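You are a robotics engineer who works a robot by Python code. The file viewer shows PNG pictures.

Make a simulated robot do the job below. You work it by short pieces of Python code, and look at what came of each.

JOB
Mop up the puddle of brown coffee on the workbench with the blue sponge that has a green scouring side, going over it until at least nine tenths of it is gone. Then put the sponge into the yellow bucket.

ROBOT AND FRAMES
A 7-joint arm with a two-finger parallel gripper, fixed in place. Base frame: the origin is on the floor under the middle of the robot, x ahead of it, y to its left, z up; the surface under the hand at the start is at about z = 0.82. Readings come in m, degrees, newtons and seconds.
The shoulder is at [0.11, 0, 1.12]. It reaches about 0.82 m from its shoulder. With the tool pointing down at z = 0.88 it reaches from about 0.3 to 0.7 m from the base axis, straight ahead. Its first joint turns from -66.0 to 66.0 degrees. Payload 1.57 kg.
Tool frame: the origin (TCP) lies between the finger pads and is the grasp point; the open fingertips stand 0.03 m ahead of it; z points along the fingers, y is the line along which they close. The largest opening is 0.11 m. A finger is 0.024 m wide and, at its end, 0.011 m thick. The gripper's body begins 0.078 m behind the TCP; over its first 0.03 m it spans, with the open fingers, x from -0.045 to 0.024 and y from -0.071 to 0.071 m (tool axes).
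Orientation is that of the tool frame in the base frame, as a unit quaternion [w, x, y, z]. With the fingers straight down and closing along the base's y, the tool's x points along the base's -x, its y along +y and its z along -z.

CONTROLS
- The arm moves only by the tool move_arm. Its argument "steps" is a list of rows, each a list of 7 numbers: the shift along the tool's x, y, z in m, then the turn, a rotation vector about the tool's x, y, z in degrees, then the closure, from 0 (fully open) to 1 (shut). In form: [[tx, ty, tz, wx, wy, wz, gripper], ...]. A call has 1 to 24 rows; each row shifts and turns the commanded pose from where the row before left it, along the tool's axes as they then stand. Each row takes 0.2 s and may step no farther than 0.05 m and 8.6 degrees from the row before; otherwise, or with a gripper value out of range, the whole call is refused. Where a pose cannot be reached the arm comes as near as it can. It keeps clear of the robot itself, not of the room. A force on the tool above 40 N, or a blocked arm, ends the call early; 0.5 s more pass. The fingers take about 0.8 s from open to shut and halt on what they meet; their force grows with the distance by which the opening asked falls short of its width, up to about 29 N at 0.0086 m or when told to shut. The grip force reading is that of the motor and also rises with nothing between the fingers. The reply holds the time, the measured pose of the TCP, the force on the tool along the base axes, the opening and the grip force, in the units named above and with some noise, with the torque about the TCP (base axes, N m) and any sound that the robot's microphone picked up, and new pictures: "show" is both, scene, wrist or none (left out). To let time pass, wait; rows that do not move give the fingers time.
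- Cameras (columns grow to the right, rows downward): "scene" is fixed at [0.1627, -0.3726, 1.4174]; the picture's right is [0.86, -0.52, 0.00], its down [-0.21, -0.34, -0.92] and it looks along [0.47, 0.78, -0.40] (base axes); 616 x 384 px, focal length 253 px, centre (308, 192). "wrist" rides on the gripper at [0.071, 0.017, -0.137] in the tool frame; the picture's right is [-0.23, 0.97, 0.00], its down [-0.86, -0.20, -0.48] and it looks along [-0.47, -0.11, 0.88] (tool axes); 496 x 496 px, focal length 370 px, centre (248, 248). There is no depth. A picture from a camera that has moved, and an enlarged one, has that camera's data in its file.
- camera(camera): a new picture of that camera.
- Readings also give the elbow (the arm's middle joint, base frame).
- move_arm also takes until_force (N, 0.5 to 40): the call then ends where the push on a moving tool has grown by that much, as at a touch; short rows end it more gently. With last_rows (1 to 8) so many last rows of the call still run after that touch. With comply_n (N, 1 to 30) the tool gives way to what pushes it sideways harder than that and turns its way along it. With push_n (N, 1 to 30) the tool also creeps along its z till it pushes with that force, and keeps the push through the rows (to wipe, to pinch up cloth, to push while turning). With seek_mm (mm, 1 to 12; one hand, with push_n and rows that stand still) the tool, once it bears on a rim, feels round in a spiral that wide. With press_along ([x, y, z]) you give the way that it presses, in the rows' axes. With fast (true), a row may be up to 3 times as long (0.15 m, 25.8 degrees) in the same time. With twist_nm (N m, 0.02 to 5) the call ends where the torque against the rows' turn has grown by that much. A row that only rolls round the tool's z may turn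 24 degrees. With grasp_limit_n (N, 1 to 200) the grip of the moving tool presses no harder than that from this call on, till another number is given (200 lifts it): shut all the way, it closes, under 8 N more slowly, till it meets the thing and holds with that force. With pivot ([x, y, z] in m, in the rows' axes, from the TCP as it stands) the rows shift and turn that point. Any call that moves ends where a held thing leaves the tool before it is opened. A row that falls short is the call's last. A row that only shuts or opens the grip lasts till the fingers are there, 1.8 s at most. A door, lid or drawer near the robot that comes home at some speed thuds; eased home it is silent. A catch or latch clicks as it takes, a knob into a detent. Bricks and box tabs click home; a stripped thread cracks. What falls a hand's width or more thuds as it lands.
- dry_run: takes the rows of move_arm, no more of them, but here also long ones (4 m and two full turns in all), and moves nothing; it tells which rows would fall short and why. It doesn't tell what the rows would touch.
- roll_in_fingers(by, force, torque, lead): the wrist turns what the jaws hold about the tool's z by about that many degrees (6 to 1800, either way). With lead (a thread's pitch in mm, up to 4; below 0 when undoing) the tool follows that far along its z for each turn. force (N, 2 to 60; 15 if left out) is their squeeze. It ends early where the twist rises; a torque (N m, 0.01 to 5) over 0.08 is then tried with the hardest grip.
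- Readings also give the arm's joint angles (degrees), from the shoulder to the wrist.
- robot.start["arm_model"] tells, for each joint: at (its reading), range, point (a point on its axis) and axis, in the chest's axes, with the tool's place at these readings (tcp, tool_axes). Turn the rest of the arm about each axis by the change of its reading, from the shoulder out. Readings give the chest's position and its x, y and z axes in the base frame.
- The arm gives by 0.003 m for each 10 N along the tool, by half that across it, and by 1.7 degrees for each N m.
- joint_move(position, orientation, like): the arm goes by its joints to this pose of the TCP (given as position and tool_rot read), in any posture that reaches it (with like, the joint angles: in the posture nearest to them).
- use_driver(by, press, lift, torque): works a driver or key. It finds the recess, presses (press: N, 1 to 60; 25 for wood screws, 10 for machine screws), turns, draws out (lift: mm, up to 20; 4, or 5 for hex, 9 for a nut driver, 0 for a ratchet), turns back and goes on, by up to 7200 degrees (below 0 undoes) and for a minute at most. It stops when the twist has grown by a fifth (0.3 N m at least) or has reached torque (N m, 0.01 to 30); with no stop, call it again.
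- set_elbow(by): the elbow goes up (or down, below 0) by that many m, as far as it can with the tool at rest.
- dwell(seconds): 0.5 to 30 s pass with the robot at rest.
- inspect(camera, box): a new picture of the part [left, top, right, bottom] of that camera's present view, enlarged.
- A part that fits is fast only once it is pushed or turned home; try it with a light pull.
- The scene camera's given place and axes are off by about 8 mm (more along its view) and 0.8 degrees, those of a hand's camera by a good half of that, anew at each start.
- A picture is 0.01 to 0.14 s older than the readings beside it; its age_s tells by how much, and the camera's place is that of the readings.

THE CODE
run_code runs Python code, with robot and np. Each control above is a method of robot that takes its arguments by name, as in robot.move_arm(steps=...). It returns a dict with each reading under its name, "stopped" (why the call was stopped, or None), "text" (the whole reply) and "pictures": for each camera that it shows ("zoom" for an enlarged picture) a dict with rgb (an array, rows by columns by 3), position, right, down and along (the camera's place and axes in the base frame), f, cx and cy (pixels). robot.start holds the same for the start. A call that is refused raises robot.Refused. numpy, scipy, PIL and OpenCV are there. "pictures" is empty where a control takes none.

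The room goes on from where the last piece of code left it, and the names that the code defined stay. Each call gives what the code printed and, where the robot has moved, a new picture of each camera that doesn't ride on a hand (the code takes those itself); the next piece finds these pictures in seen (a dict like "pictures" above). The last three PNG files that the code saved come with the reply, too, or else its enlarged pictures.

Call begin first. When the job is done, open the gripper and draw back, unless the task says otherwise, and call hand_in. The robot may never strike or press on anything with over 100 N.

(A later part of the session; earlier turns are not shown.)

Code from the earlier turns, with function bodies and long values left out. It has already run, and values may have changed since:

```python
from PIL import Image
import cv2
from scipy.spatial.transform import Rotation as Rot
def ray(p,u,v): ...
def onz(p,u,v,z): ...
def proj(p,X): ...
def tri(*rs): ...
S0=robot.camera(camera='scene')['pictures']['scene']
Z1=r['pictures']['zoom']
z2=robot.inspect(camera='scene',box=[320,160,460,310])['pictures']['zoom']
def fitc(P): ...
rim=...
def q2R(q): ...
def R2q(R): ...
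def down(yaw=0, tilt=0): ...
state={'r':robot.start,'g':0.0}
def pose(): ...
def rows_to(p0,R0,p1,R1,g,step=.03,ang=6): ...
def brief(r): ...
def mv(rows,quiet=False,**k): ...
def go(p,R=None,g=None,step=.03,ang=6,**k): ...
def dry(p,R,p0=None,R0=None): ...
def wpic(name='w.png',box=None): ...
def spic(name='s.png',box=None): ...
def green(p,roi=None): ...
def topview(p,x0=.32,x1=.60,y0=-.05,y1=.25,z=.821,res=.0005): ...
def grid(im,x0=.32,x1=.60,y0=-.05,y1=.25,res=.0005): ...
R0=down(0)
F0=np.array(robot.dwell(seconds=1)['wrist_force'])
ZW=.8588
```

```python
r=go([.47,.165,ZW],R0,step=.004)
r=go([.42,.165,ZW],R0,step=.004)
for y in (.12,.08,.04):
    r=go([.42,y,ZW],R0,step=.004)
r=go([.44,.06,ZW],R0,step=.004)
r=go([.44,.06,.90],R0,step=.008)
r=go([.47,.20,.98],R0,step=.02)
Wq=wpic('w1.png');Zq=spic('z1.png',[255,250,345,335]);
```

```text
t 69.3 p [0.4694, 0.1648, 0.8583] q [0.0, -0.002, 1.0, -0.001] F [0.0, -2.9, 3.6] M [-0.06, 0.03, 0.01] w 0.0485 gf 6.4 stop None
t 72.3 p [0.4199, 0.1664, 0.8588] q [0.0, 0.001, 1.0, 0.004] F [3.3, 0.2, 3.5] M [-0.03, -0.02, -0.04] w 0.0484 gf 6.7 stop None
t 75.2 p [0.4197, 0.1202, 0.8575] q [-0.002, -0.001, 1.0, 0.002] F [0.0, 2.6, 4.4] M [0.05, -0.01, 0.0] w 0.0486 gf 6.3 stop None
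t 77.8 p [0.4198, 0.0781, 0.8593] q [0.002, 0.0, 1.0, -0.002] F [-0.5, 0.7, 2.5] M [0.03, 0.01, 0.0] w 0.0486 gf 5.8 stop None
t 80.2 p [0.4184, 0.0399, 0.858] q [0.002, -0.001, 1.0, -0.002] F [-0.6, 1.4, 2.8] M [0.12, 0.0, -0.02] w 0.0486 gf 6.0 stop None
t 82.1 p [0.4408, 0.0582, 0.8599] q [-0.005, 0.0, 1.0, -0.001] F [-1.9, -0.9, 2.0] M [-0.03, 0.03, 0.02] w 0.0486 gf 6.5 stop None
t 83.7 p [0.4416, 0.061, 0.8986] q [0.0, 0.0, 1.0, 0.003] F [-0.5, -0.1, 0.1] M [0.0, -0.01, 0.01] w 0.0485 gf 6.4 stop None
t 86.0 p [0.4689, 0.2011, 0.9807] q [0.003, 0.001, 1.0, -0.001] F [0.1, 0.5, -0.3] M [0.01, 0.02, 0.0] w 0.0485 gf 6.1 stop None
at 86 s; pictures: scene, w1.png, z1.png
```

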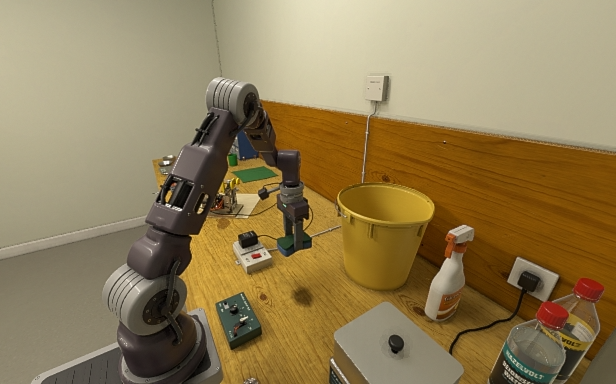

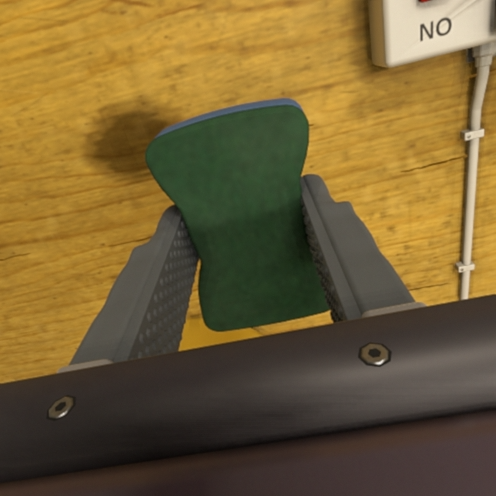

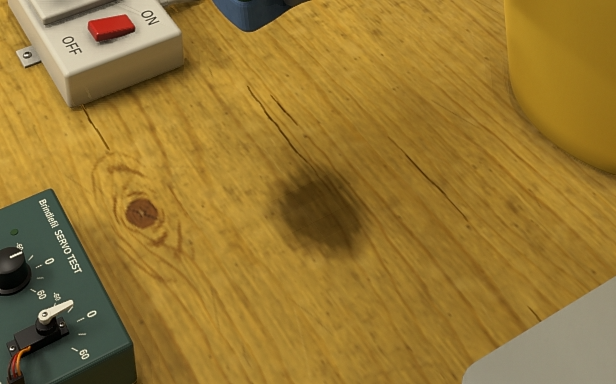

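```python
VP=[.49,.21,1.0]
go(VP,R0,step=.02)
def darkness(p,C=(.447,.115)):
    im=topview(p,x0=C[0]-.06,x1=C[0]+.06,y0=C[1]-.06,y1=C[1]+.06).astype(float)
    n=im.shape[0];yy,xx=np.mgrid[:im.shape[0],:im.shape[1]];rr=np.hypot(yy-n/2,xx-n/2)*.0005
    return im[rr<.015].mean(0)/np.median(im[(rr>.045)&(rr<.06)],axis=0)
Za=spic('z1.png',[275,272,335,322]);print(darkness(Za))
Wq=wpic('w1.png',[20,20,220,220])
Image.fromarray(np.hstack([grid(topview(Z1)),grid(topview(Zq))])).save('top.png')
```

```text
t 86.7 p [0.4927, 0.21, 0.9985] q [-0.003, 0.001, 1.0, 0.001] F [-0.5, 0.0, 0.4] M [0.02, 0.0, 0.02] w 0.0485 gf 5.6 stop None
[0.5539 0.5204 0.446 ]
at 87 s; pictures: scene, z1.png, w1.png, top.png
```

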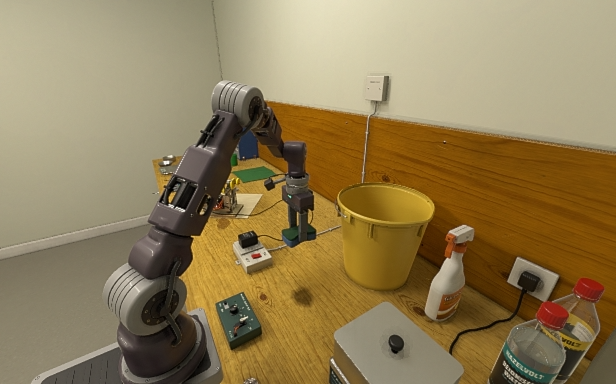

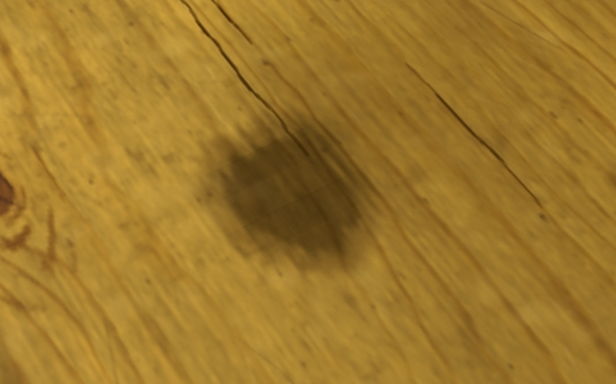

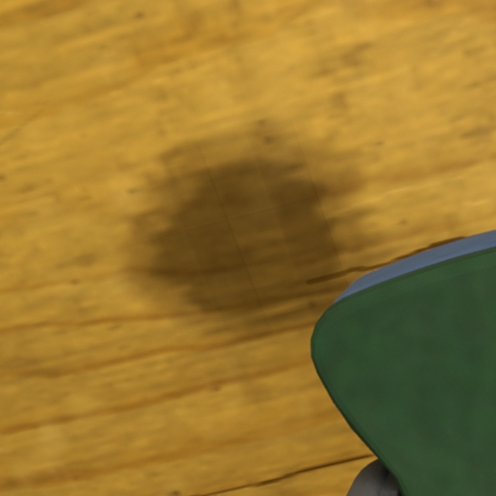

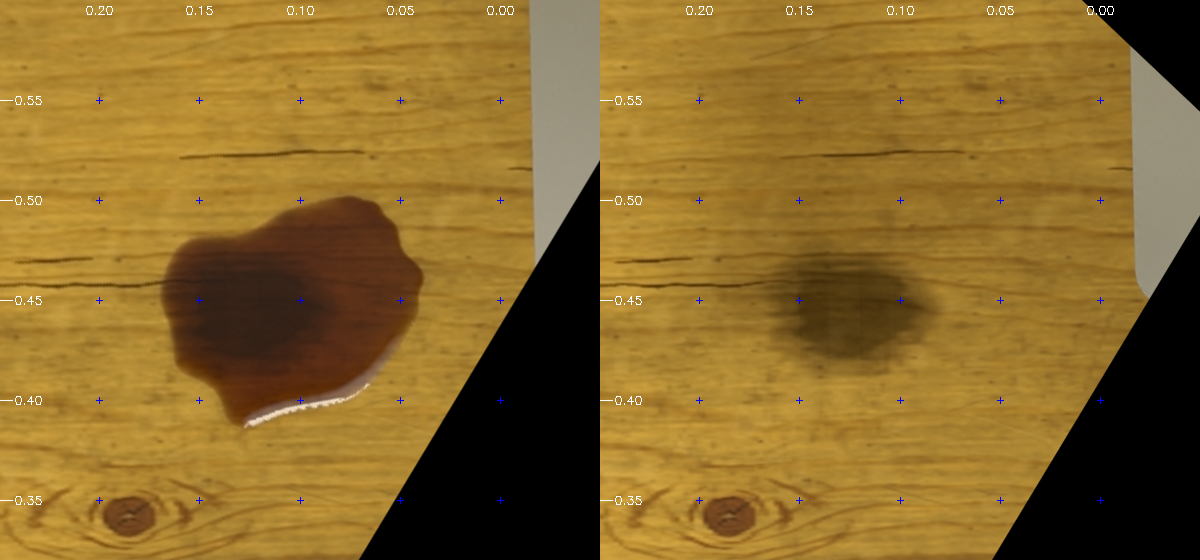

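```python
go([.445,.12,.89],R0,step=.02)
go([.445,.12,.866],R0,step=.008)
ZR=.857
go([.445,.12,ZR],R0,step=.003)
for i in range(4):
    go([.445,.075,ZR],R0,step=.008)
    go([.445,.16,ZR],R0,step=.008)
go([.445,.12,ZR],R0,step=.008)
robot.dwell(seconds=2)
go([.445,.12,.90],R0,step=.008)
go(VP,R0,step=.02)
Zb=spic('z1.png',[275,272,335,322]);print(darkness(Za),darkness(Zb))
Wq2=wpic('w1.png')
```

```text
t 88.7 p [0.4447, 0.1186, 0.8905] q [0.002, 0.0, 1.0, 0.0] F [0.6, 0.0, -0.2] M [-0.01, 0.01, -0.01] w 0.0485 gf 6.2 stop None
t 89.9 p [0.444, 0.1189, 0.8667] q [0.002, 0.001, 1.0, -0.001] F [-0.3, 0.1, 0.2] M [-0.02, 0.03, 0.03] w 0.0485 gf 6.3 stop None
t 91.0 p [0.4454, 0.1197, 0.8595] q [-0.001, 0.0, 1.0, 0.001] F [-0.4, -0.1, 5.3] M [-0.03, 0.0, -0.02] w 0.0487 gf 7.2 stop None
t 92.5 p [0.4443, 0.0797, 0.8568] q [-0.002, -0.001, 1.0, 0.003] F [0.7, 4.4, 6.4] M [0.19, 0.01, -0.01] w 0.0487 gf 6.6 stop None
t 95.2 p [0.4458, 0.1551, 0.8568] q [0.001, 0.0, 1.0, -0.008] F [-0.2, -4.1, 6.3] M [-0.19, 0.05, 0.01] w 0.0483 gf 6.3 stop None
t 97.9 p [0.4437, 0.0796, 0.8553] q [0.002, -0.002, 1.0, 0.003] F [0.6, 4.2, 5.3] M [0.15, 0.0, -0.02] w 0.0483 gf 6.6 stop None
t 100.5 p [0.4456, 0.1557, 0.8562] q [0.0, 0.003, 1.0, -0.002] F [0.3, -2.8, 3.4] M [-0.09, 0.0, -0.02] w 0.0481 gf 5.8 stop None
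t 103.1 p [0.4453, 0.0777, 0.8572] q [0.0, 0.002, 1.0, 0.005] F [-1.2, 2.6, 3.6] M [0.13, 0.04, 0.0] w 0.0481 gf 6.3 stop None
t 105.8 p [0.4456, 0.1573, 0.8549] q [-0.002, -0.002, 1.0, -0.002] F [-0.8, -3.1, 5.4] M [-0.11, 0.02, -0.01] w 0.0481 gf 6.7 stop None
t 108.3 p [0.4431, 0.0772, 0.858] q [-0.001, -0.001, 1.0, 0.001] F [-1.5, 1.8, 1.7] M [0.09, 0.03, 0.02] w 0.0482 gf 6.3 stop None
t 111.0 p [0.4468, 0.1578, 0.8574] q [-0.001, -0.002, 1.0, -0.003] F [-0.6, -2.6, 4.0] M [-0.07, -0.01, 0.0] w 0.0484 gf 7.0 stop None
t 112.5 p [0.444, 0.1207, 0.8563] q [0.002, 0.003, 1.0, 0.003] F [1.5, 1.8, 4.5] M [0.07, 0.0, -0.01] w 0.0484 gf 6.1 stop None
t 116.0 p [0.4453, 0.1209, 0.9002] q [-0.001, -0.002, 1.0, -0.003] F [0.4, 0.4, -0.5] M [0.02, 0.01, -0.01] w 0.0484 gf 5.5 stop None
t 118.0 p [0.4896, 0.2091, 0.9985] q [0.0, 0.002, 1.0, 0.0] F [-0.4, 0.0, -0.5] M [-0.02, -0.03, 0.03] w 0.0484 gf 5.9 stop None
[0.5539 0.5204 0.446 ] [0.5747 0.5399 0.5182]
at 118 s; pictures: scene, z1.png, w1.png
```

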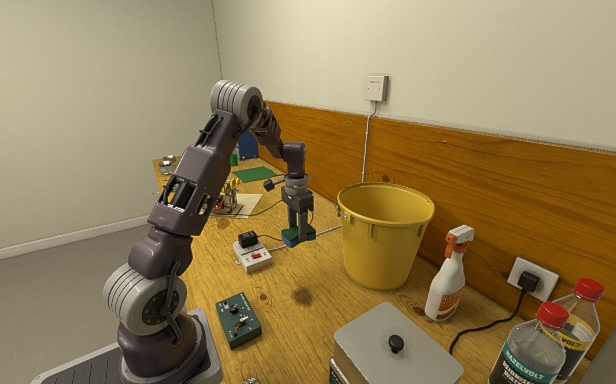

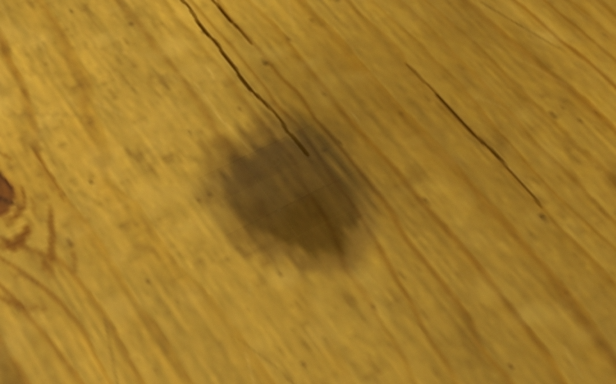

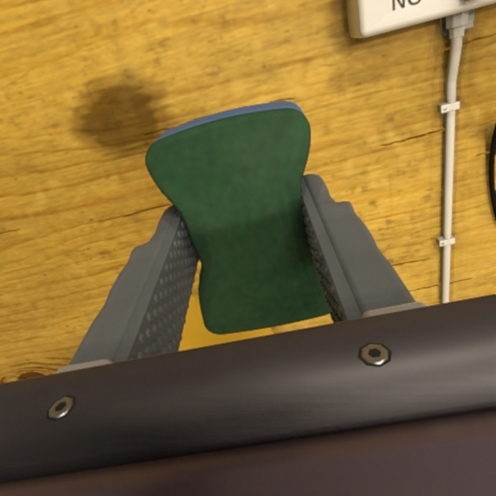

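```python
def diff(a,b,k=6):
    A=cv2.GaussianBlur(a['rgb'].astype(np.float32),(0,0),2);B=cv2.GaussianBlur(b['rgb'].astype(np.float32),(0,0),2)
    return np.clip(128+k*(B-A),0,255).astype(np.uint8)
Image.fromarray(diff(Za,Zb)).save('d.png')
robot.dwell(seconds=5)
Zc=spic('z1.png',[275,272,335,322]);print(darkness(Zc))
wpic('w1.png',[20,20,220,220]);
```

```text
[0.5753 0.5413 0.5181]
at 123 s; pictures: scene, d.png, z1.png, w1.png
```

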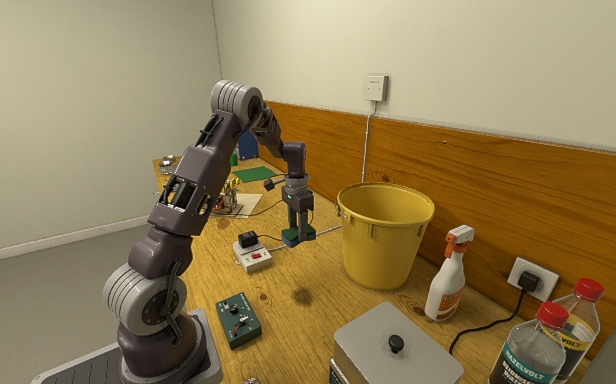

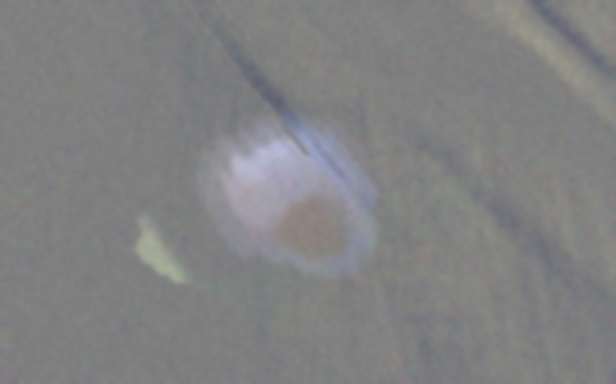

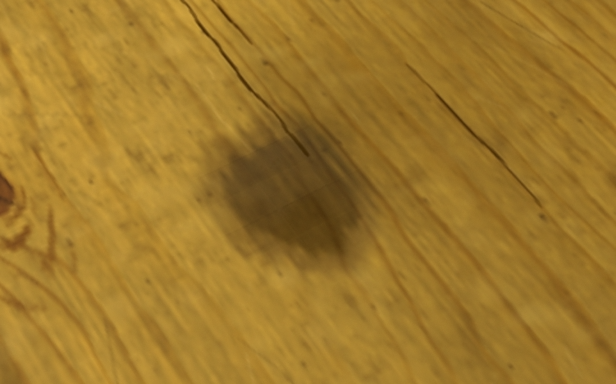

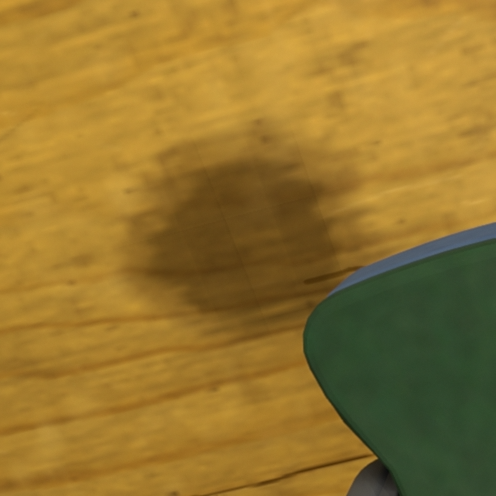

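```python
go([.42,.185,.89],R0,step=.02)
go([.42,.185,.866],R0,step=.008)
ZW=.8585
go([.42,.185,ZW],R0,step=.003)
for p in [(.42,.11),(.42,.035),(.468,.035),(.468,.11),(.468,.185),(.445,.185),(.445,.11),(.445,.035)]:
    go([*p,ZW],R0,step=.004)
go([.445,.035,.90],R0,step=.008)
go(VP,R0,step=.02)
Zd=spic('z1.png',[275,272,335,322]);print(darkness(Zd))
Image.fromarray(np.vstack([diff(Za,Zd),diff(Zc,Zd)])).save('d.png')
Wq3=wpic('w1.png')
```

```text
t 124.9 p [0.4191, 0.1838, 0.8912] q [0.001, 0.002, 1.0, 0.001] F [-0.3, -0.1, -0.2] M [0.02, 0.01, 0.0] w 0.0484 gf 6.1 stop None
t 126.1 p [0.4206, 0.1869, 0.8648] q [0.001, -0.003, 1.0, 0.001] F [0.0, 0.3, 0.1] M [-0.03, 0.0, 0.03] w 0.0484 gf 6.5 stop None
t 126.9 p [0.4213, 0.1845, 0.8593] q [-0.001, 0.002, 1.0, -0.003] F [0.0, 0.2, 1.9] M [0.01, -0.02, -0.04] w 0.0484 gf 6.6 stop None
t 131.0 p [0.4203, 0.1115, 0.859] q [-0.001, -0.003, 1.0, 0.002] F [-0.3, 1.2, 2.0] M [0.08, 0.01, 0.0] w 0.0484 gf 5.9 stop None
t 135.4 p [0.4194, 0.0343, 0.8572] q [0.003, 0.002, 1.0, 0.003] F [0.9, 2.1, 2.7] M [0.04, 0.04, 0.02] w 0.0484 gf 6.2 stop None
t 138.4 p [0.4666, 0.0355, 0.8581] q [-0.003, 0.002, 1.0, -0.003] F [-1.6, 0.0, 2.6] M [-0.01, 0.04, 0.01] w 0.0484 gf 6.5 stop None
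t 142.5 p [0.469, 0.1104, 0.8583] q [0.0, -0.003, 1.0, -0.001] F [-0.3, -0.6, 0.4] M [-0.01, 0.01, -0.02] w 0.0484 gf 6.6 stop None
t 146.7 p [0.4685, 0.184, 0.8592] q [0.001, 0.002, 1.0, 0.002] F [-1.1, -1.3, 2.6] M [-0.06, -0.01, 0.03] w 0.0484 gf 6.0 stop None
t 148.3 p [0.4449, 0.1853, 0.8576] q [0.002, 0.002, 1.0, 0.003] F [1.9, 0.6, 2.7] M [-0.01, -0.06, -0.04] w 0.0484 gf 6.5 stop None
t 152.4 p [0.4459, 0.1093, 0.8611] q [-0.001, -0.001, 1.0, -0.004] F [0.5, 1.2, 0.6] M [0.06, -0.02, 0.03] w 0.0484 gf 6.0 stop None
t 156.5 p [0.4453, 0.0352, 0.8586] q [-0.002, -0.002, 1.0, -0.002] F [-0.1, 1.7, 3.9] M [0.07, 0.01, -0.01] w 0.0485 gf 6.6 stop None
t 158.1 p [0.4427, 0.0342, 0.8983] q [0.001, 0.002, 1.0, 0.002] F [0.3, 0.2, -0.5] M [-0.01, -0.02, 0.04] w 0.0483 gf 6.4 stop None
t 160.8 p [0.4898, 0.2111, 0.9982] q [0.0, -0.002, 1.0, 0.0] F [-0.2, -0.2, -1.1] M [-0.03, 0.01, 0.01] w 0.0483 gf 6.0 stop None
[0.5796 0.5444 0.5158]
at 161 s; pictures: scene, z1.png, d.png, w1.png
```

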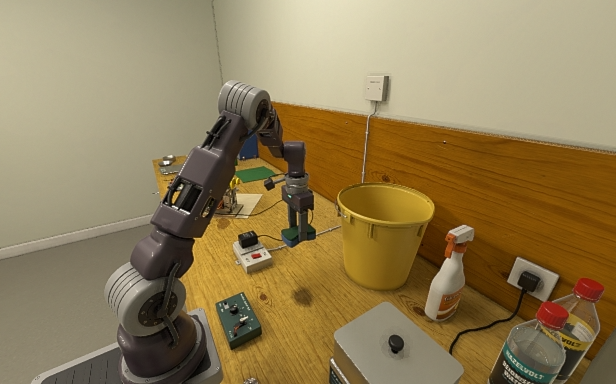

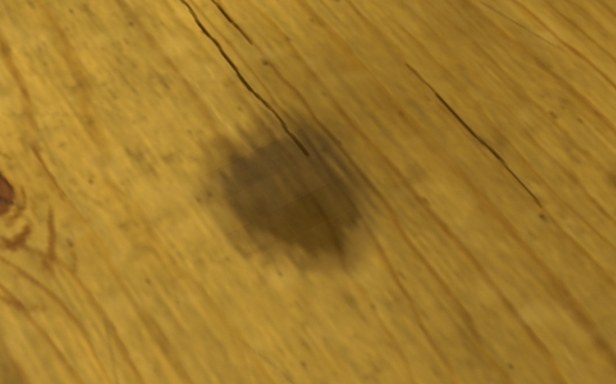

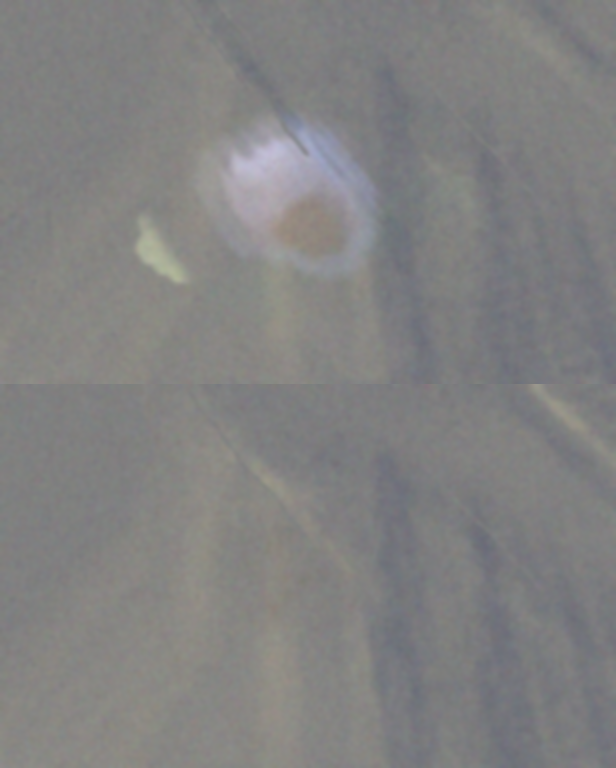

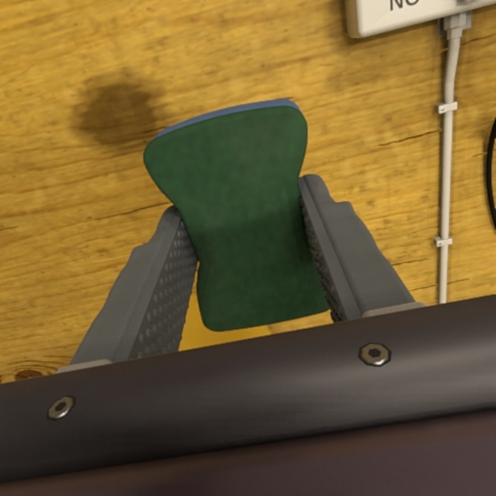

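```python
go([.42,.25,1.15],R0,step=.025)
go([.36,.30,1.22],R0,step=.025)
Ze=spic('z1.png',[275,272,335,322]);print(darkness(Ze))
spic('z2.png',[150,150,340,270])
Wq4=wpic('w1.png')
```

```text
t 162.7 p [0.4207, 0.2506, 1.1505] q [0.002, 0.002, 1.0, 0.0] F [-0.6, 0.5, -0.2] M [0.02, 0.0, -0.02] w 0.0483 gf 5.9 stop None
t 164.2 p [0.36, 0.2987, 1.2217] q [-0.002, 0.0, 1.0, 0.0] F [-0.6, 0.3, -0.9] M [0.02, 0.0, 0.01] w 0.0483 gf 5.9 stop None
[0.5793 0.5635 0.7175]
at 164 s; pictures: scene, z1.png, z2.png, w1.png
```

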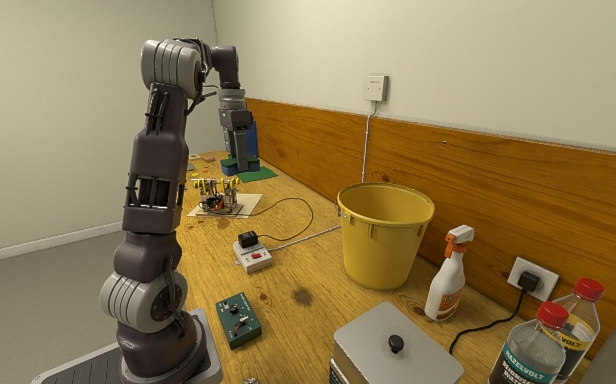

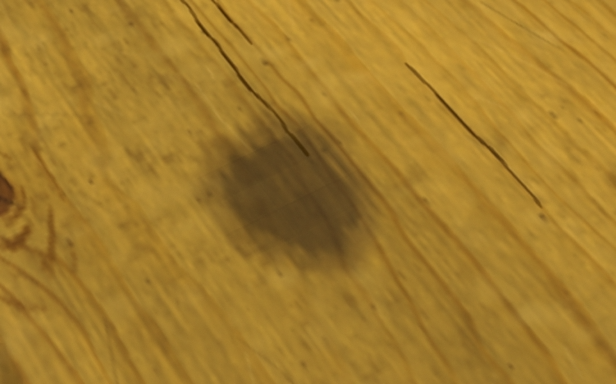

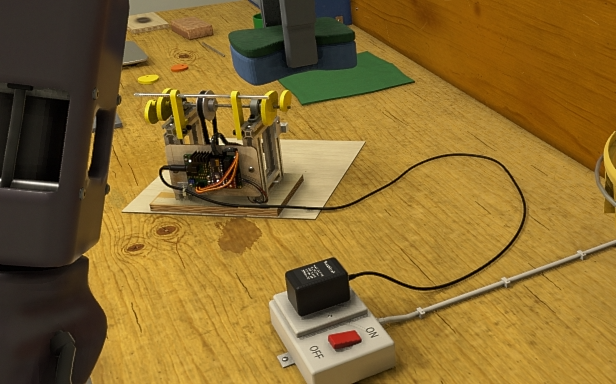

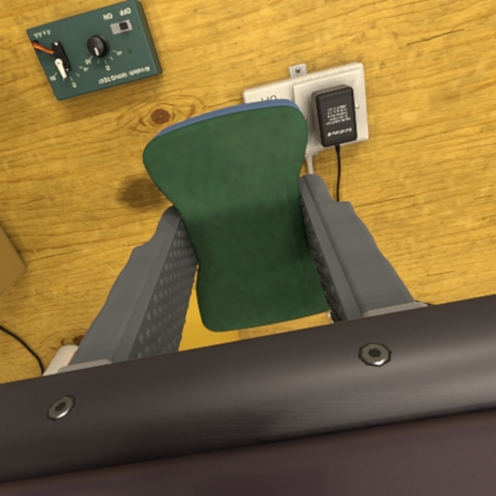

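```python
ims=[]
for p in (Wq,Wq2,Wq3):
    print(darkness(p,(.445,.118)))
    ims.append(topview(p,x0=.38,x1=.50,y0=.05,y1=.19,res=.0004))
Image.fromarray(np.hstack(ims)).save('top.png')
for p,t in [((.66,.10,1.17),0),((.68,.10,1.17),15),((.70,.10,1.17),25),((.70,.10,1.05),15),((.70,.10,1.0),10),((.70,.10,.95),10),((.69,.10,.90),5),((.70,.10,.90),15),((.67,.10,.88),0)]:
    print(p,t);dry(p,down(8,t))
```

```text
[0.5663 0.5336 0.4764]
[0.5858 0.5512 0.5059]
[0.5885 0.5496 0.5049]
(0.66, 0.1, 1.17) 0
would fall short: row 4 (row 4: joint 6 at its end (1 is at the shoulder); short by 0.075 m and 2.0 degrees; no clear posture reaches the last pose from here; it does with the tool turned by [24.0, -18.0, 0.0] degrees about the base axes)
(0.68, 0.1, 1.17) 15
every row is in reach
(0.7, 0.1, 1.17) 25
every row is in reach
(0.7, 0.1, 1.05) 15
every row is in reach
(0.7, 0.1, 1.0) 10
every row is in reach
(0.7, 0.1, 0.95) 10
every row is in reach
(0.69, 0.1, 0.9) 5
every row is in reach
(0.7, 0.1, 0.9) 15
every row is in reach
(0.67, 0.1, 0.88) 0
every row is in reach
at 164 s; pictures: scene, top.png
```

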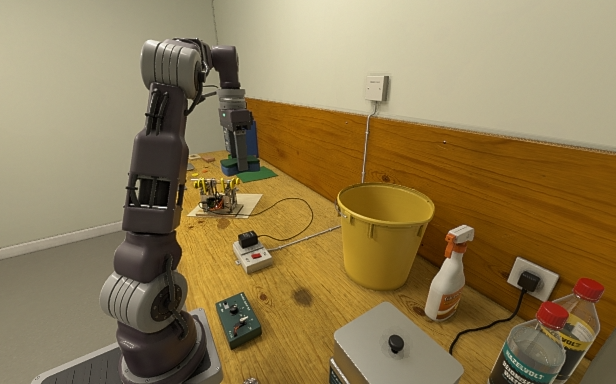

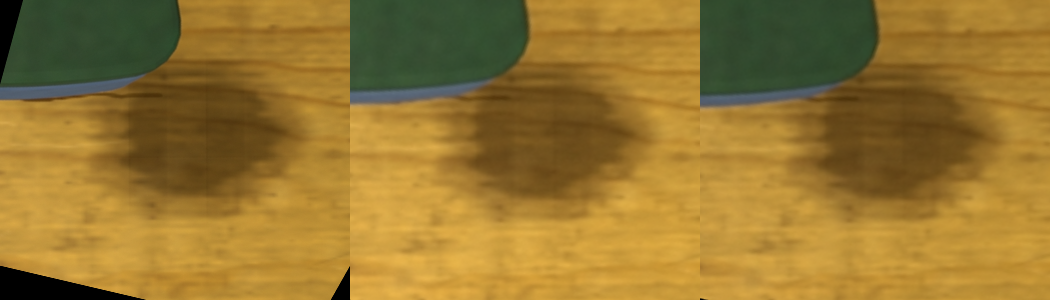

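```python
dry([.56,.12,1.25],down(8,20))
go([.46,.20,1.24],down(4,10),step=.025)
go([.56,.12,1.25],down(8,20),step=.025)
Wb1=wpic('w1.png')
go([.68,.10,1.20],down(8,22),step=.02)
Wb2=wpic('w2.png')
print(state['r']['text'])
```

```text
every row is in reach
t 166.0 p [0.46, 0.199, 1.239] q [0.088, -0.036, 0.995, 0.002] F [-0.7, -0.5, -0.1] M [0.01, -0.04, 0.02] w 0.0483 gf 5.8 stop None
t 167.7 p [0.5593, 0.1225, 1.2497] q [0.173, -0.068, 0.982, 0.014] F [-0.3, 1.0, -0.5] M [0.0, 0.01, 0.0] w 0.0483 gf 5.8 stop None
t 169.6 p [0.6831, 0.0994, 1.2034] q [0.189, -0.07, 0.979, 0.013] F [0.4, 0.0, 0.1] M [0.0, 0.03, -0.01] w 0.0483 gf 6.2 stop None
time_s: 169.6
position: [0.6831, 0.0994, 1.2034]
tool_rot: [0.189, -0.07, 0.979, 0.013]
wrist_force: [0.4, 0.0, 0.1]
moment: [0.0, 0.03, -0.01]
grip_width: 0.0483
grip_force: 6.2
joint angles: [-7.3, 44.6, 27.6, 36.3, -25.3, 80.7, 15.3]
elbow: [0.3588, 0.0444, 1.3403]
joints allow a turn about the tool's z of: [160.0, -200.0]
chest position: [0.1095, -0.0, 1.1201]
chest axes: [[1.0, 0.0, 0.0], [0.0, 1.0, 0.0], [0.0, 0.0, 1.0]]
at 170 s; pictures: scene, w1.png, w2.png
```

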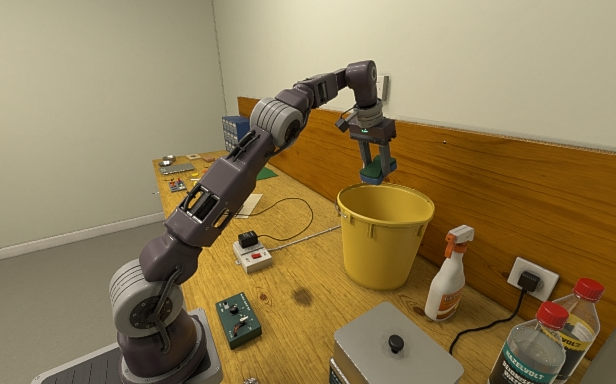

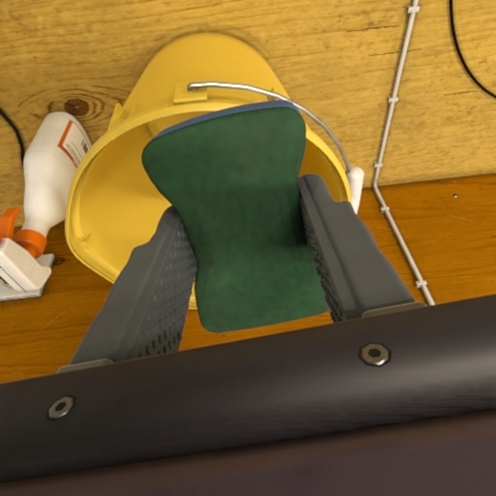

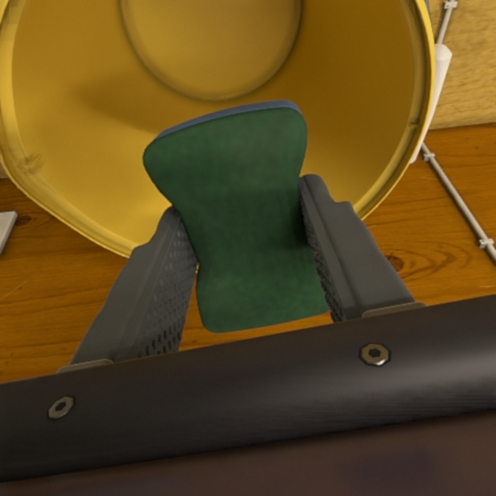

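```python
r1=[(66,215),(72,182),(90,152),(115,128),(150,110),(200,100),(240,100),(330,150),(348,185),(70,245)]
r2=[(434,40),(435,80),(425,125),(405,170),(380,203),(125,255),(90,240),(5,165),(428,5)]
for z in (1.06,1.075,1.09,1.105):
    P1=np.array([onz(Wb1,*uv,z)[:2] for uv in r1]);P2=np.array([onz(Wb2,*uv,z)[:2] for uv in r2]);P3=np.array([onz(z2,*uv,z)[:2] for uv in rim])
    print(z,fitc(P1),fitc(P2),fitc(P3)[0])
fl=[(122,10),(135,50),(165,83),(210,99),(250,90),(285,60),(301,15)]
print('floor',fitc(np.array([onz(Wb2,*uv,.828)[:2] for uv in fl])))
path=[((.705,.10,1.14),16),((.71,.10,1.06),12),((.712,.10,.99),10),((.712,.10,.93),9),((.712,.10,.89),8)]
p0,Rr=pose();rows=[]
for p,t in path:
    rows+=rows_to(p0,Rr,p,down(8,t),.58,.03,6);p0=np.array(p);Rr=down(8,t)
print(len(rows),robot.dry_run(steps=rows)['text'])
```

```text
1.06 (array([0.7462, 0.0845, 0.1569]), np.float64(0.004513965695633226)) (array([0.7298, 0.0843, 0.1601]), np.float64(0.002157634281608811)) [0.7645 0.1392 0.1543]
1.075 (array([0.7308, 0.0864, 0.1489]), np.float64(0.00428350455461457)) (array([0.7195, 0.0852, 0.1503]), np.float64(0.002024501767738912)) [0.7393 0.1177 0.1478]
1.09 (array([0.7154, 0.0883, 0.1409]), np.float64(0.004053043393738964)) (array([0.7092, 0.086 , 0.1404]), np.float64(0.00189136925509642)) [0.714  0.0962 0.1413]
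1.105 (array([0.7   , 0.0902, 0.1329]), np.float64(0.00382258224363094)) (array([0.6988, 0.0869, 0.1305]), np.float64(0.001758236739878155)) [0.6887 0.0747 0.1349]
floor (array([0.7134, 0.0877, 0.1012]), np.float64(0.0012324365723202502))
13 every row is in reach
at 170 s; pictures: scene
```

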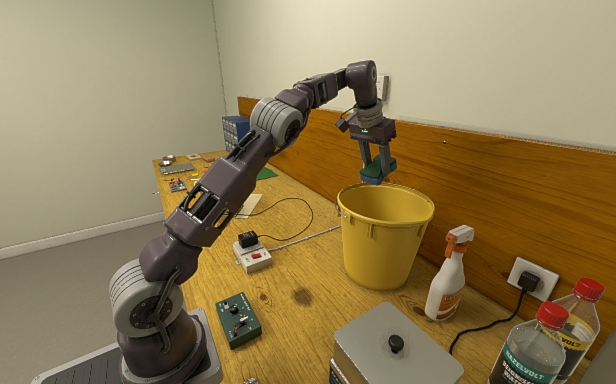

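```python
def flip(t): return down(8,t)*Rot.from_euler('z',-180,degrees=True)
go([.68,.09,1.19],down(8,18),step=.02)
go([.68,.09,1.19],down(8,18)*Rot.from_euler('z',-90,degrees=True),ang=8)
go([.68,.09,1.19],flip(18),ang=8)
go([.705,.088,1.12],flip(14),step=.015)
print(state['r']['text'])
wpic('w1.png');spic('z1.png',[280,60,480,240]);
```

```text
t 170.4 p [0.6787, 0.0901, 1.1888] q [0.16, -0.068, 0.985, 0.012] F [0.8, 0.4, -1.6] M [0.02, 0.02, 0.06] w 0.0483 gf 6.2 stop None
t 173.1 p [0.6795, 0.0889, 1.1893] q [-0.114, 0.746, -0.649, 0.101] F [-0.5, -0.4, 0.4] M [0.01, 0.02, 0.03] w 0.0483 gf 5.8 stop None
t 176.0 p [0.6797, 0.09, 1.1885] q [-0.012, 0.985, 0.07, 0.156] F [0.4, -0.1, -0.7] M [0.02, 0.02, 0.01] w 0.0483 gf 5.8 stop None
t 177.6 p [0.7052, 0.088, 1.1217] q [-0.007, 0.99, 0.066, 0.123] F [-0.6, -1.0, 0.8] M [-0.02, -0.01, 0.02] w 0.0483 gf 5.9 stop None
time_s: 177.6
position: [0.7052, 0.088, 1.1217]
tool_rot: [-0.007, 0.99, 0.066, 0.123]
wrist_force: [-0.6, -1.0, 0.8]
moment: [-0.02, -0.01, 0.02]
grip_width: 0.0483
grip_force: 5.9
joint angles: [-5.6, 62.4, 59.8, 19.9, -57.1, 92.8, -164.9]
elbow: [0.4135, 0.0524, 1.2654]
joints allow a turn about the tool's z of: [340.0, -10.0]
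chest position: [0.1095, -0.0, 1.1201]
chest axes: [[1.0, 0.0, 0.0], [0.0, 1.0, 0.0], [0.0, 0.0, 1.0]]
at 178 s; pictures: scene, w1.png, z1.png
```

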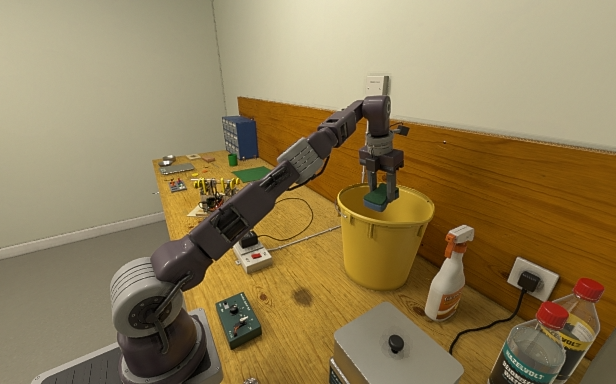

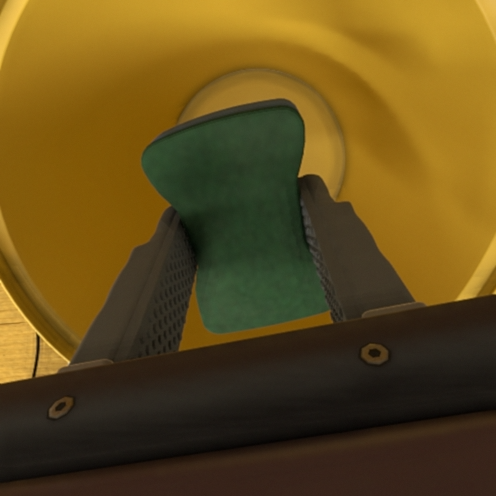

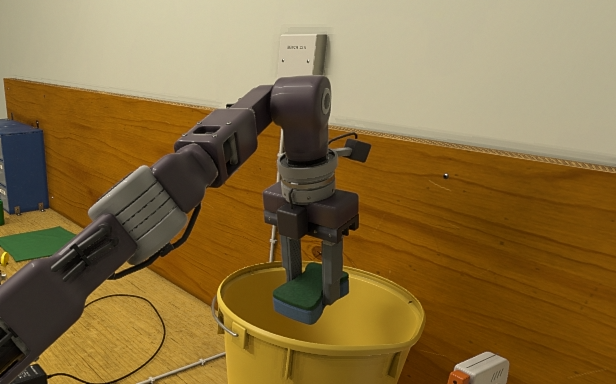

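```python
AM=robot.start['arm_model']
def fk(q):
    pts=[np.array(p,float) for p in AM['point']]+[np.array(AM['tcp'],float)]
    ax=[np.array(a,float) for a in AM['axis']]
    for i in range(7):
        Rr=Rot.from_rotvec(ax[i]/np.linalg.norm(ax[i])*np.radians(q[i]-AM['at'][i]))
        for j in range(i+1,8): pts[j]=pts[i]+Rr.apply(pts[j]-pts[i])
        for j in range(i+1,7): ax[j]=Rr.apply(ax[j])
    return np.array(pts)+[.1095,0,1.1201]
th=np.linspace(0,2*np.pi,180);RIM=np.stack([.713+.136*np.cos(th),.088+.136*np.sin(th),np.full_like(th,1.09)],1)
def clear():
    P=fk(state['r']['joint angles']);out=[]
    for a,b in [(3,4),(4,5),(5,7)]:
        s=np.linspace(0,1,30)[:,None];L=P[a]*(1-s)+P[b]*s
        out.append(round(float(np.linalg.norm(L[:,None]-RIM[None],axis=2).min()),3))
    print('axis-to-rim',out,'elbow',P[3],'j5',P[4],'wrist',P[5],state['r']['joint angles'])
clear()
for z,t in [(1.07,13),(1.02,12),(.98,11)]:
    r=go([.703,.088,z],flip(t),step=.005,until_force=4);clear()
    if r['stopped']:break
wpic('w1.png');spic('z1.png',[280,120,460,260]);
```

```text
axis-to-rim [0.232, 0.23, 0.131] elbow [0.4102 0.053  1.2639] j5 [0.4831 0.0612 1.3016] wrist [0.6463 0.0816 1.3518] [-5.6, 62.4, 59.8, 19.9, -57.1, 92.8, -164.9]
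t 180.4 p [0.7026, 0.0888, 1.0698] q [-0.01, 0.991, 0.07, 0.113] F [-0.9, -1.0, 0.5] M [0.02, -0.02, 0.0] w 0.0483 gf 5.9 stop None
axis-to-rim [0.224, 0.207, 0.118] elbow [ 0.4111 -0.0006  1.2716] j5 [0.4866 0.0256 1.2915] wrist [0.6496 0.0798 1.3013] [4.6, 61.0, 60.6, 45.7, -55.3, 80.0, -153.6]
t 183.1 p [0.7036, 0.0861, 1.0191] q [-0.005, 0.992, 0.071, 0.103] F [0.1, 1.2, -0.5] M [0.0, 0.0, 0.02] w 0.0483 gf 6.1 stop None
axis-to-rim [0.2, 0.168, 0.108] elbow [ 0.4174 -0.0121  1.2579] j5 [0.4932 0.0191 1.2661] wrist [0.6532 0.0808 1.2518] [6.5, 63.4, 57.8, 53.5, -55.8, 73.0, -150.3]
t 185.1 p [0.7019, 0.0895, 0.9793] q [-0.009, 0.993, 0.071, 0.097] F [0.9, 0.4, -0.5] M [-0.01, 0.0, -0.03] w 0.0483 gf 6.1 stop None
axis-to-rim [0.176, 0.134, 0.101] elbow [ 0.424  -0.0155  1.2415] j5 [0.4996 0.0175 1.2418] wrist [0.6562 0.082  1.2116] [6.9, 66.3, 55.9, 56.8, -56.5, 68.2, -148.3]
at 185 s; pictures: scene, w1.png, z1.png
```

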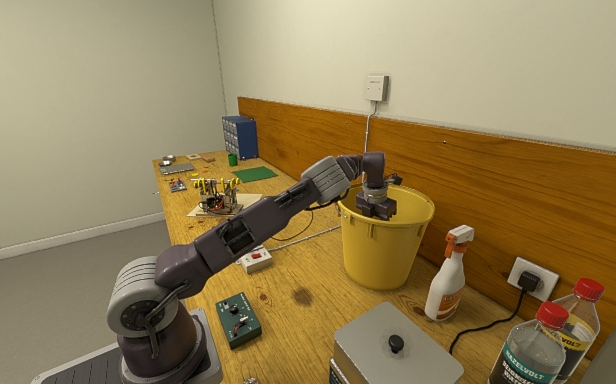

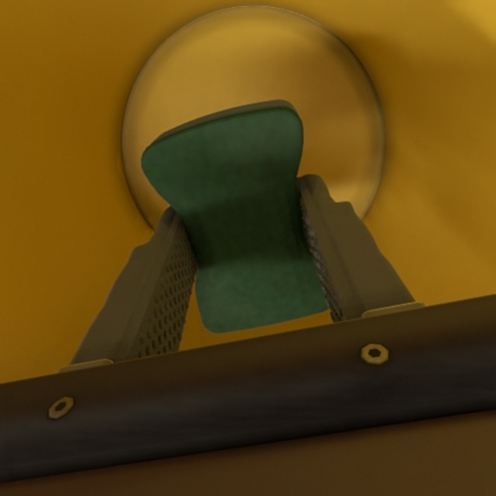

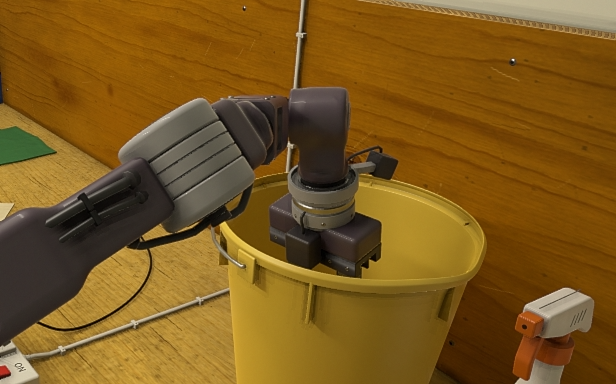

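```python
for z,t in [(.945,10),(.92,9),(.90,8)]:
    r=go([.70,.088,z],flip(t),step=.005,until_force=3);clear()
    if r['stopped']:break
wpic('w1.png');spic('z1.png',[290,150,440,260]);
```

```text
t 187.0 p [0.7003, 0.0881, 0.9454] q [-0.005, 0.994, 0.066, 0.086] F [-0.4, -0.2, -0.1] M [0.02, 0.01, 0.03] w 0.0483 gf 6.1 stop None
axis-to-rim [0.154, 0.106, 0.096] elbow [ 0.4301 -0.014   1.2247] j5 [0.5053 0.0192 1.2193] wrist [0.6596 0.0835 1.1784] [6.4, 69.2, 53.8, 57.5, -57.5, 65.7, -147.0]
t 188.6 p [0.701, 0.0867, 0.9187] q [-0.004, 0.994, 0.071, 0.082] F [0.4, -0.1, -0.4] M [0.01, 0.02, 0.01] w 0.0483 gf 5.9 stop None
axis-to-rim [0.136, 0.085, 0.095] elbow [ 0.4346 -0.0131  1.2097] j5 [0.5098 0.0195 1.2009] wrist [0.6628 0.0824 1.1535] [6.1, 71.8, 52.8, 57.0, -58.2, 64.0, -147.4]
t 190.0 p [0.7003, 0.0899, 0.9011] q [-0.007, 0.995, 0.07, 0.067] F [0.2, 0.6, -0.3] M [-0.03, -0.03, 0.0] w 0.0483 gf 5.6 stop None
axis-to-rim [0.12, 0.071, 0.096] elbow [ 0.4385 -0.0077  1.1949] j5 [0.5142 0.0236 1.1855] wrist [0.6676 0.0841 1.1365] [5.1, 74.4, 52.9, 54.2, -57.9, 64.8, -148.9]
at 190 s; pictures: scene, w1.png, z1.png
```

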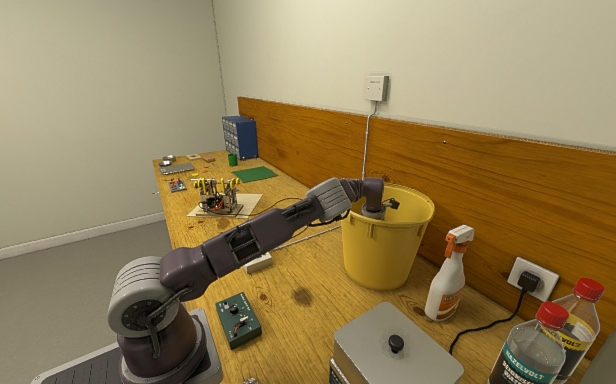

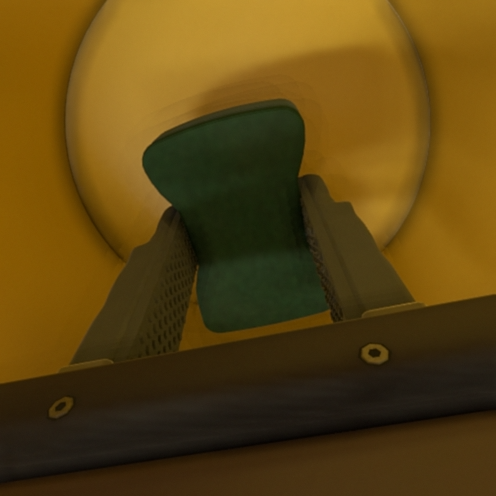

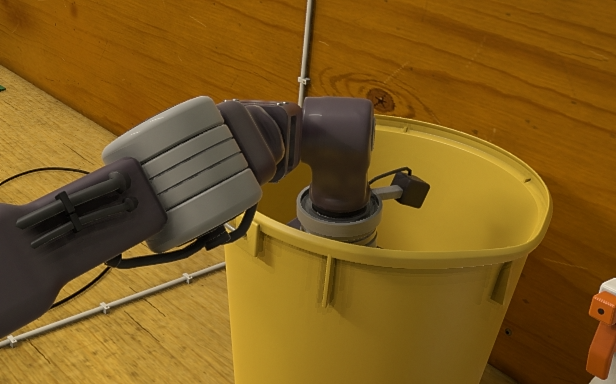

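```python
for g in (.48,.38,.2):
    r=mv([[0,0,0,0,0,0,g]]*2)
state['g']=.2
print(r['text'])
wpic('w1.png')
for z,t in [(.94,10),(1.0,11),(1.07,13),(1.13,16)]:
    r=go([.70,.088,z],flip(t),step=.01);clear()
    if r['stopped']:break
wpic('w2.png');
```

```text
t 190.9 p [0.7003, 0.0898, 0.9011] q [-0.007, 0.995, 0.07, 0.067] F [0.2, 0.0, -0.3] M [0.0, 0.01, 0.01] w 0.0585 gf 3.0 stop None
t 191.9 p [0.6992, 0.0893, 0.9023] q [-0.007, 0.995, 0.07, 0.067] F [-0.6, -0.3, 0.4] M [0.01, 0.01, 0.02] w 0.0685 gf 0.0 stop None
t 192.9 p [0.7003, 0.089, 0.9019] q [-0.007, 0.995, 0.07, 0.067] F [0.3, 0.3, 0.3] M [0.02, -0.01, 0.02] w 0.0886 gf 0.1 stop None
time_s: 192.9
position: [0.7003, 0.089, 0.9019]
tool_rot: [-0.007, 0.995, 0.07, 0.067]
wrist_force: [0.3, 0.3, 0.3]
mean force: [0.37, 0.17, -0.02]
moment: [0.02, -0.01, 0.02]
grip_width: 0.0886
grip_force: 0.1
joint angles: [5.1, 74.4, 52.8, 54.2, -57.9, 64.8, -148.9]
elbow: [0.4392, -0.0078, 1.1924]
joints allow a turn about the tool's z of: [350.0, -20.0]
chest position: [0.1095, -0.0, 1.1201]
chest axes: [[1.0, 0.0, 0.0], [0.0, 1.0, 0.0], [0.0, 0.0, 1.0]]
t 194.2 p [0.6994, 0.0887, 0.941] q [-0.007, 0.994, 0.071, 0.085] F [0.1, 0.1, -0.2] M [0.0, -0.03, 0.0] w 0.0886 gf 0.0 stop None
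axis-to-rim [0.15, 0.102, 0.096] elbow [ 0.4312 -0.0165  1.2207] j5 [0.5062 0.0172 1.2151] wrist [0.6598 0.0834 1.1747] [6.9, 70.0, 55.3, 57.8, -58.9, 66.0, -146.9]
t 195.8 p [0.7003, 0.0877, 0.9984] q [-0.003, 0.993, 0.066, 0.095] F [-0.6, 0.7, -1.1] M [0.03, 0.01, 0.01] w 0.0886 gf 0.0 stop None
axis-to-rim [0.187, 0.15, 0.104] elbow [ 0.4212 -0.0127  1.2489] j5 [0.497  0.0193 1.2534] wrist [0.6556 0.0824 1.2315] [6.5, 65.0, 56.9, 54.8, -56.2, 71.5, -148.8]
t 197.8 p [0.6984, 0.0881, 1.0707] q [-0.01, 0.991, 0.069, 0.114] F [-0.2, -0.4, -0.8] M [0.01, -0.01, 0.0] w 0.0886 gf 0.0 stop None
axis-to-rim [0.232, 0.21, 0.114] elbow [ 0.407  -0.0053  1.2794] j5 [0.4822 0.0232 1.2974] wrist [0.6444 0.0804 1.302 ] [5.5, 59.4, 59.1, 49.2, -53.6, 78.1, -152.2]
t 199.4 p [0.7, 0.0888, 1.1314] q [-0.01, 0.988, 0.069, 0.137] F [-0.4, 0.6, -0.1] M [0.0, 0.0, -0.02] w 0.0886 gf 0.0 stop None
axis-to-rim [0.258, 0.251, 0.129] elbow [0.3997 0.0154 1.2917] j5 [0.4729 0.036  1.3236] wrist [0.6356 0.0794 1.3586] [1.6, 57.1, 60.6, 37.3, -54.0, 85.8, -157.6]
at 199 s; pictures: scene, w1.png, w2.png
```

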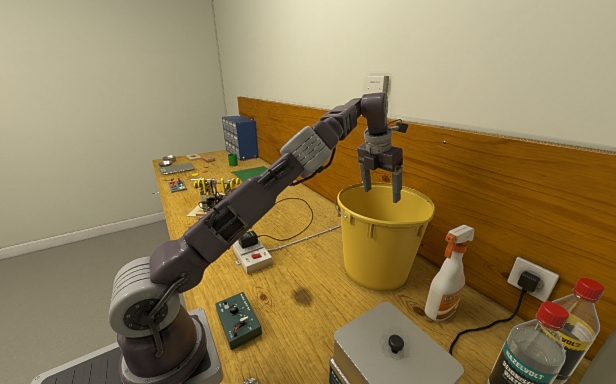

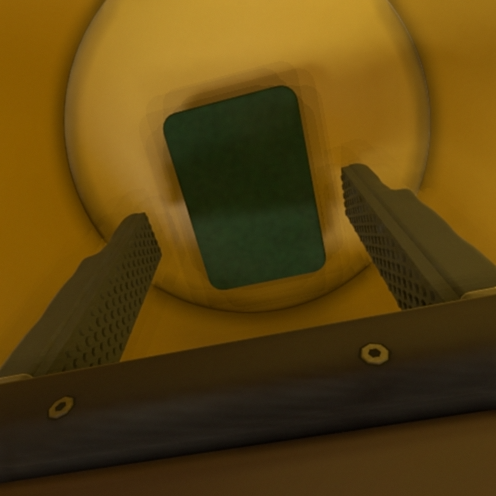

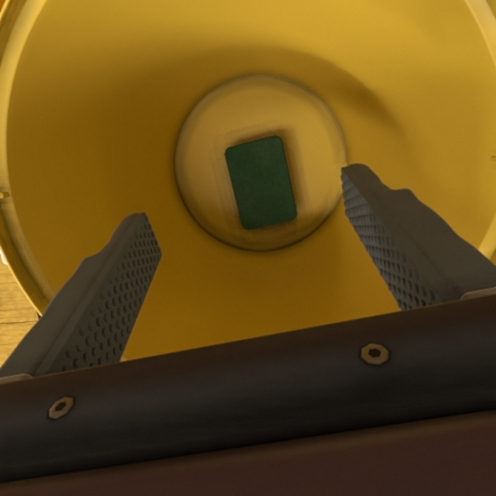

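```python
go([.67,.09,1.20],flip(18),step=.02)
go([.60,.11,1.22],down(8,14)*Rot.from_euler('z',-90,degrees=True),ang=8,g=0)
go([.50,.15,1.22],down(8,6),ang=8)
go([.36,.22,1.22],down(0),step=.025)
Wf=wpic('w1.png')
Zf=spic('z1.png',[200,170,460,350])
Sf=robot.camera(camera='scene')['pictures']['scene']
d=np.clip(3*np.abs(cv2.GaussianBlur(Sf['rgb'].astype(np.float32),(0,0),1)-cv2.GaussianBlur(S0['rgb'].astype(np.float32),(0,0),1)),0,255).astype(np.uint8)
Image.fromarray(d).save('d.png')
```

```text
t 200.7 p [0.6711, 0.0899, 1.197] q [-0.012, 0.985, 0.07, 0.158] F [0.0, 0.1, 0.5] M [-0.01, -0.01, 0.02] w 0.0886 gf 0.1 stop None
t 203.6 p [0.599, 0.1093, 1.2215] q [-0.091, 0.747, -0.653, 0.079] F [0.3, -0.9, 0.0] M [0.03, -0.02, 0.02] w 0.1102 gf 0.0 stop None
t 206.5 p [0.4995, 0.15, 1.2175] q [0.055, -0.069, 0.996, 0.001] F [-0.8, 0.1, -0.9] M [-0.04, -0.02, 0.0] w 0.1102 gf 0.1 stop None
t 208.3 p [0.3609, 0.219, 1.222] q [0.001, -0.002, 1.0, -0.003] F [-0.2, 0.7, 0.3] M [0.03, 0.0, 0.0] w 0.1102 gf 0.1 stop None
at 208 s; pictures: scene, w1.png, z1.png, d.png
```

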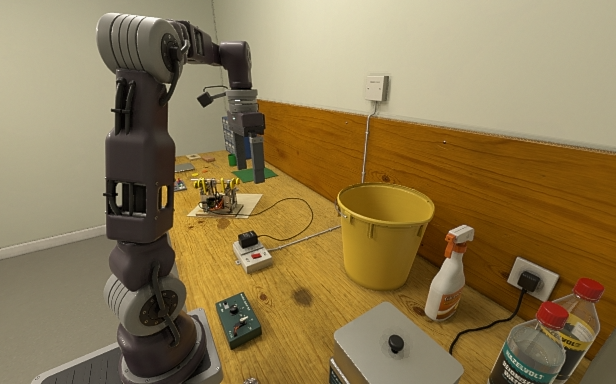

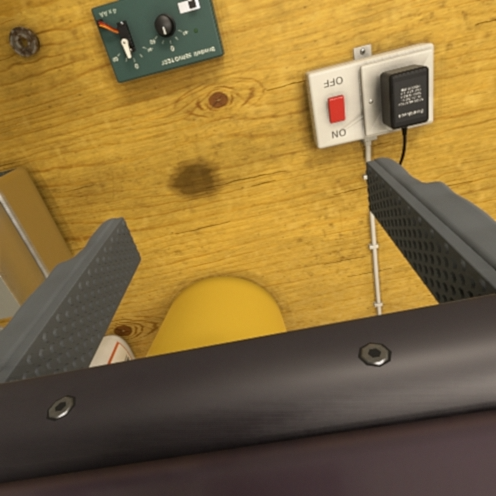

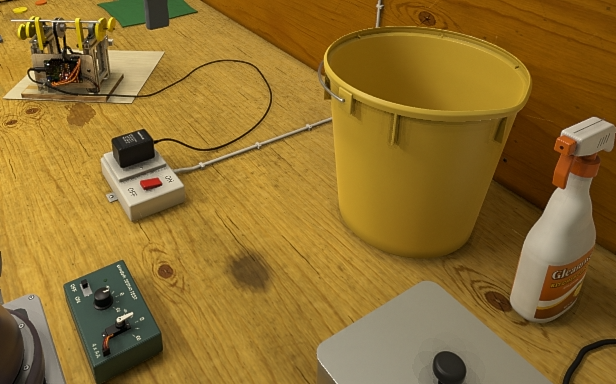

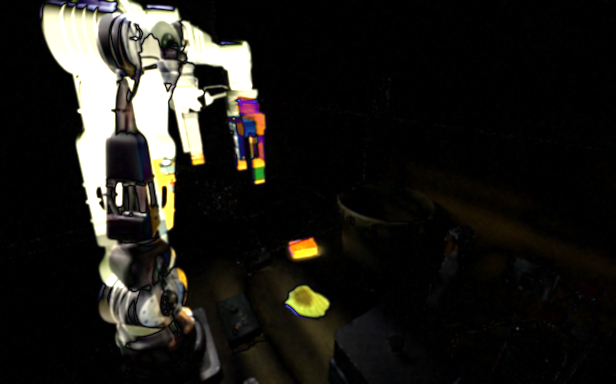

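Request:
hand_in()

```text
Handed in.
```

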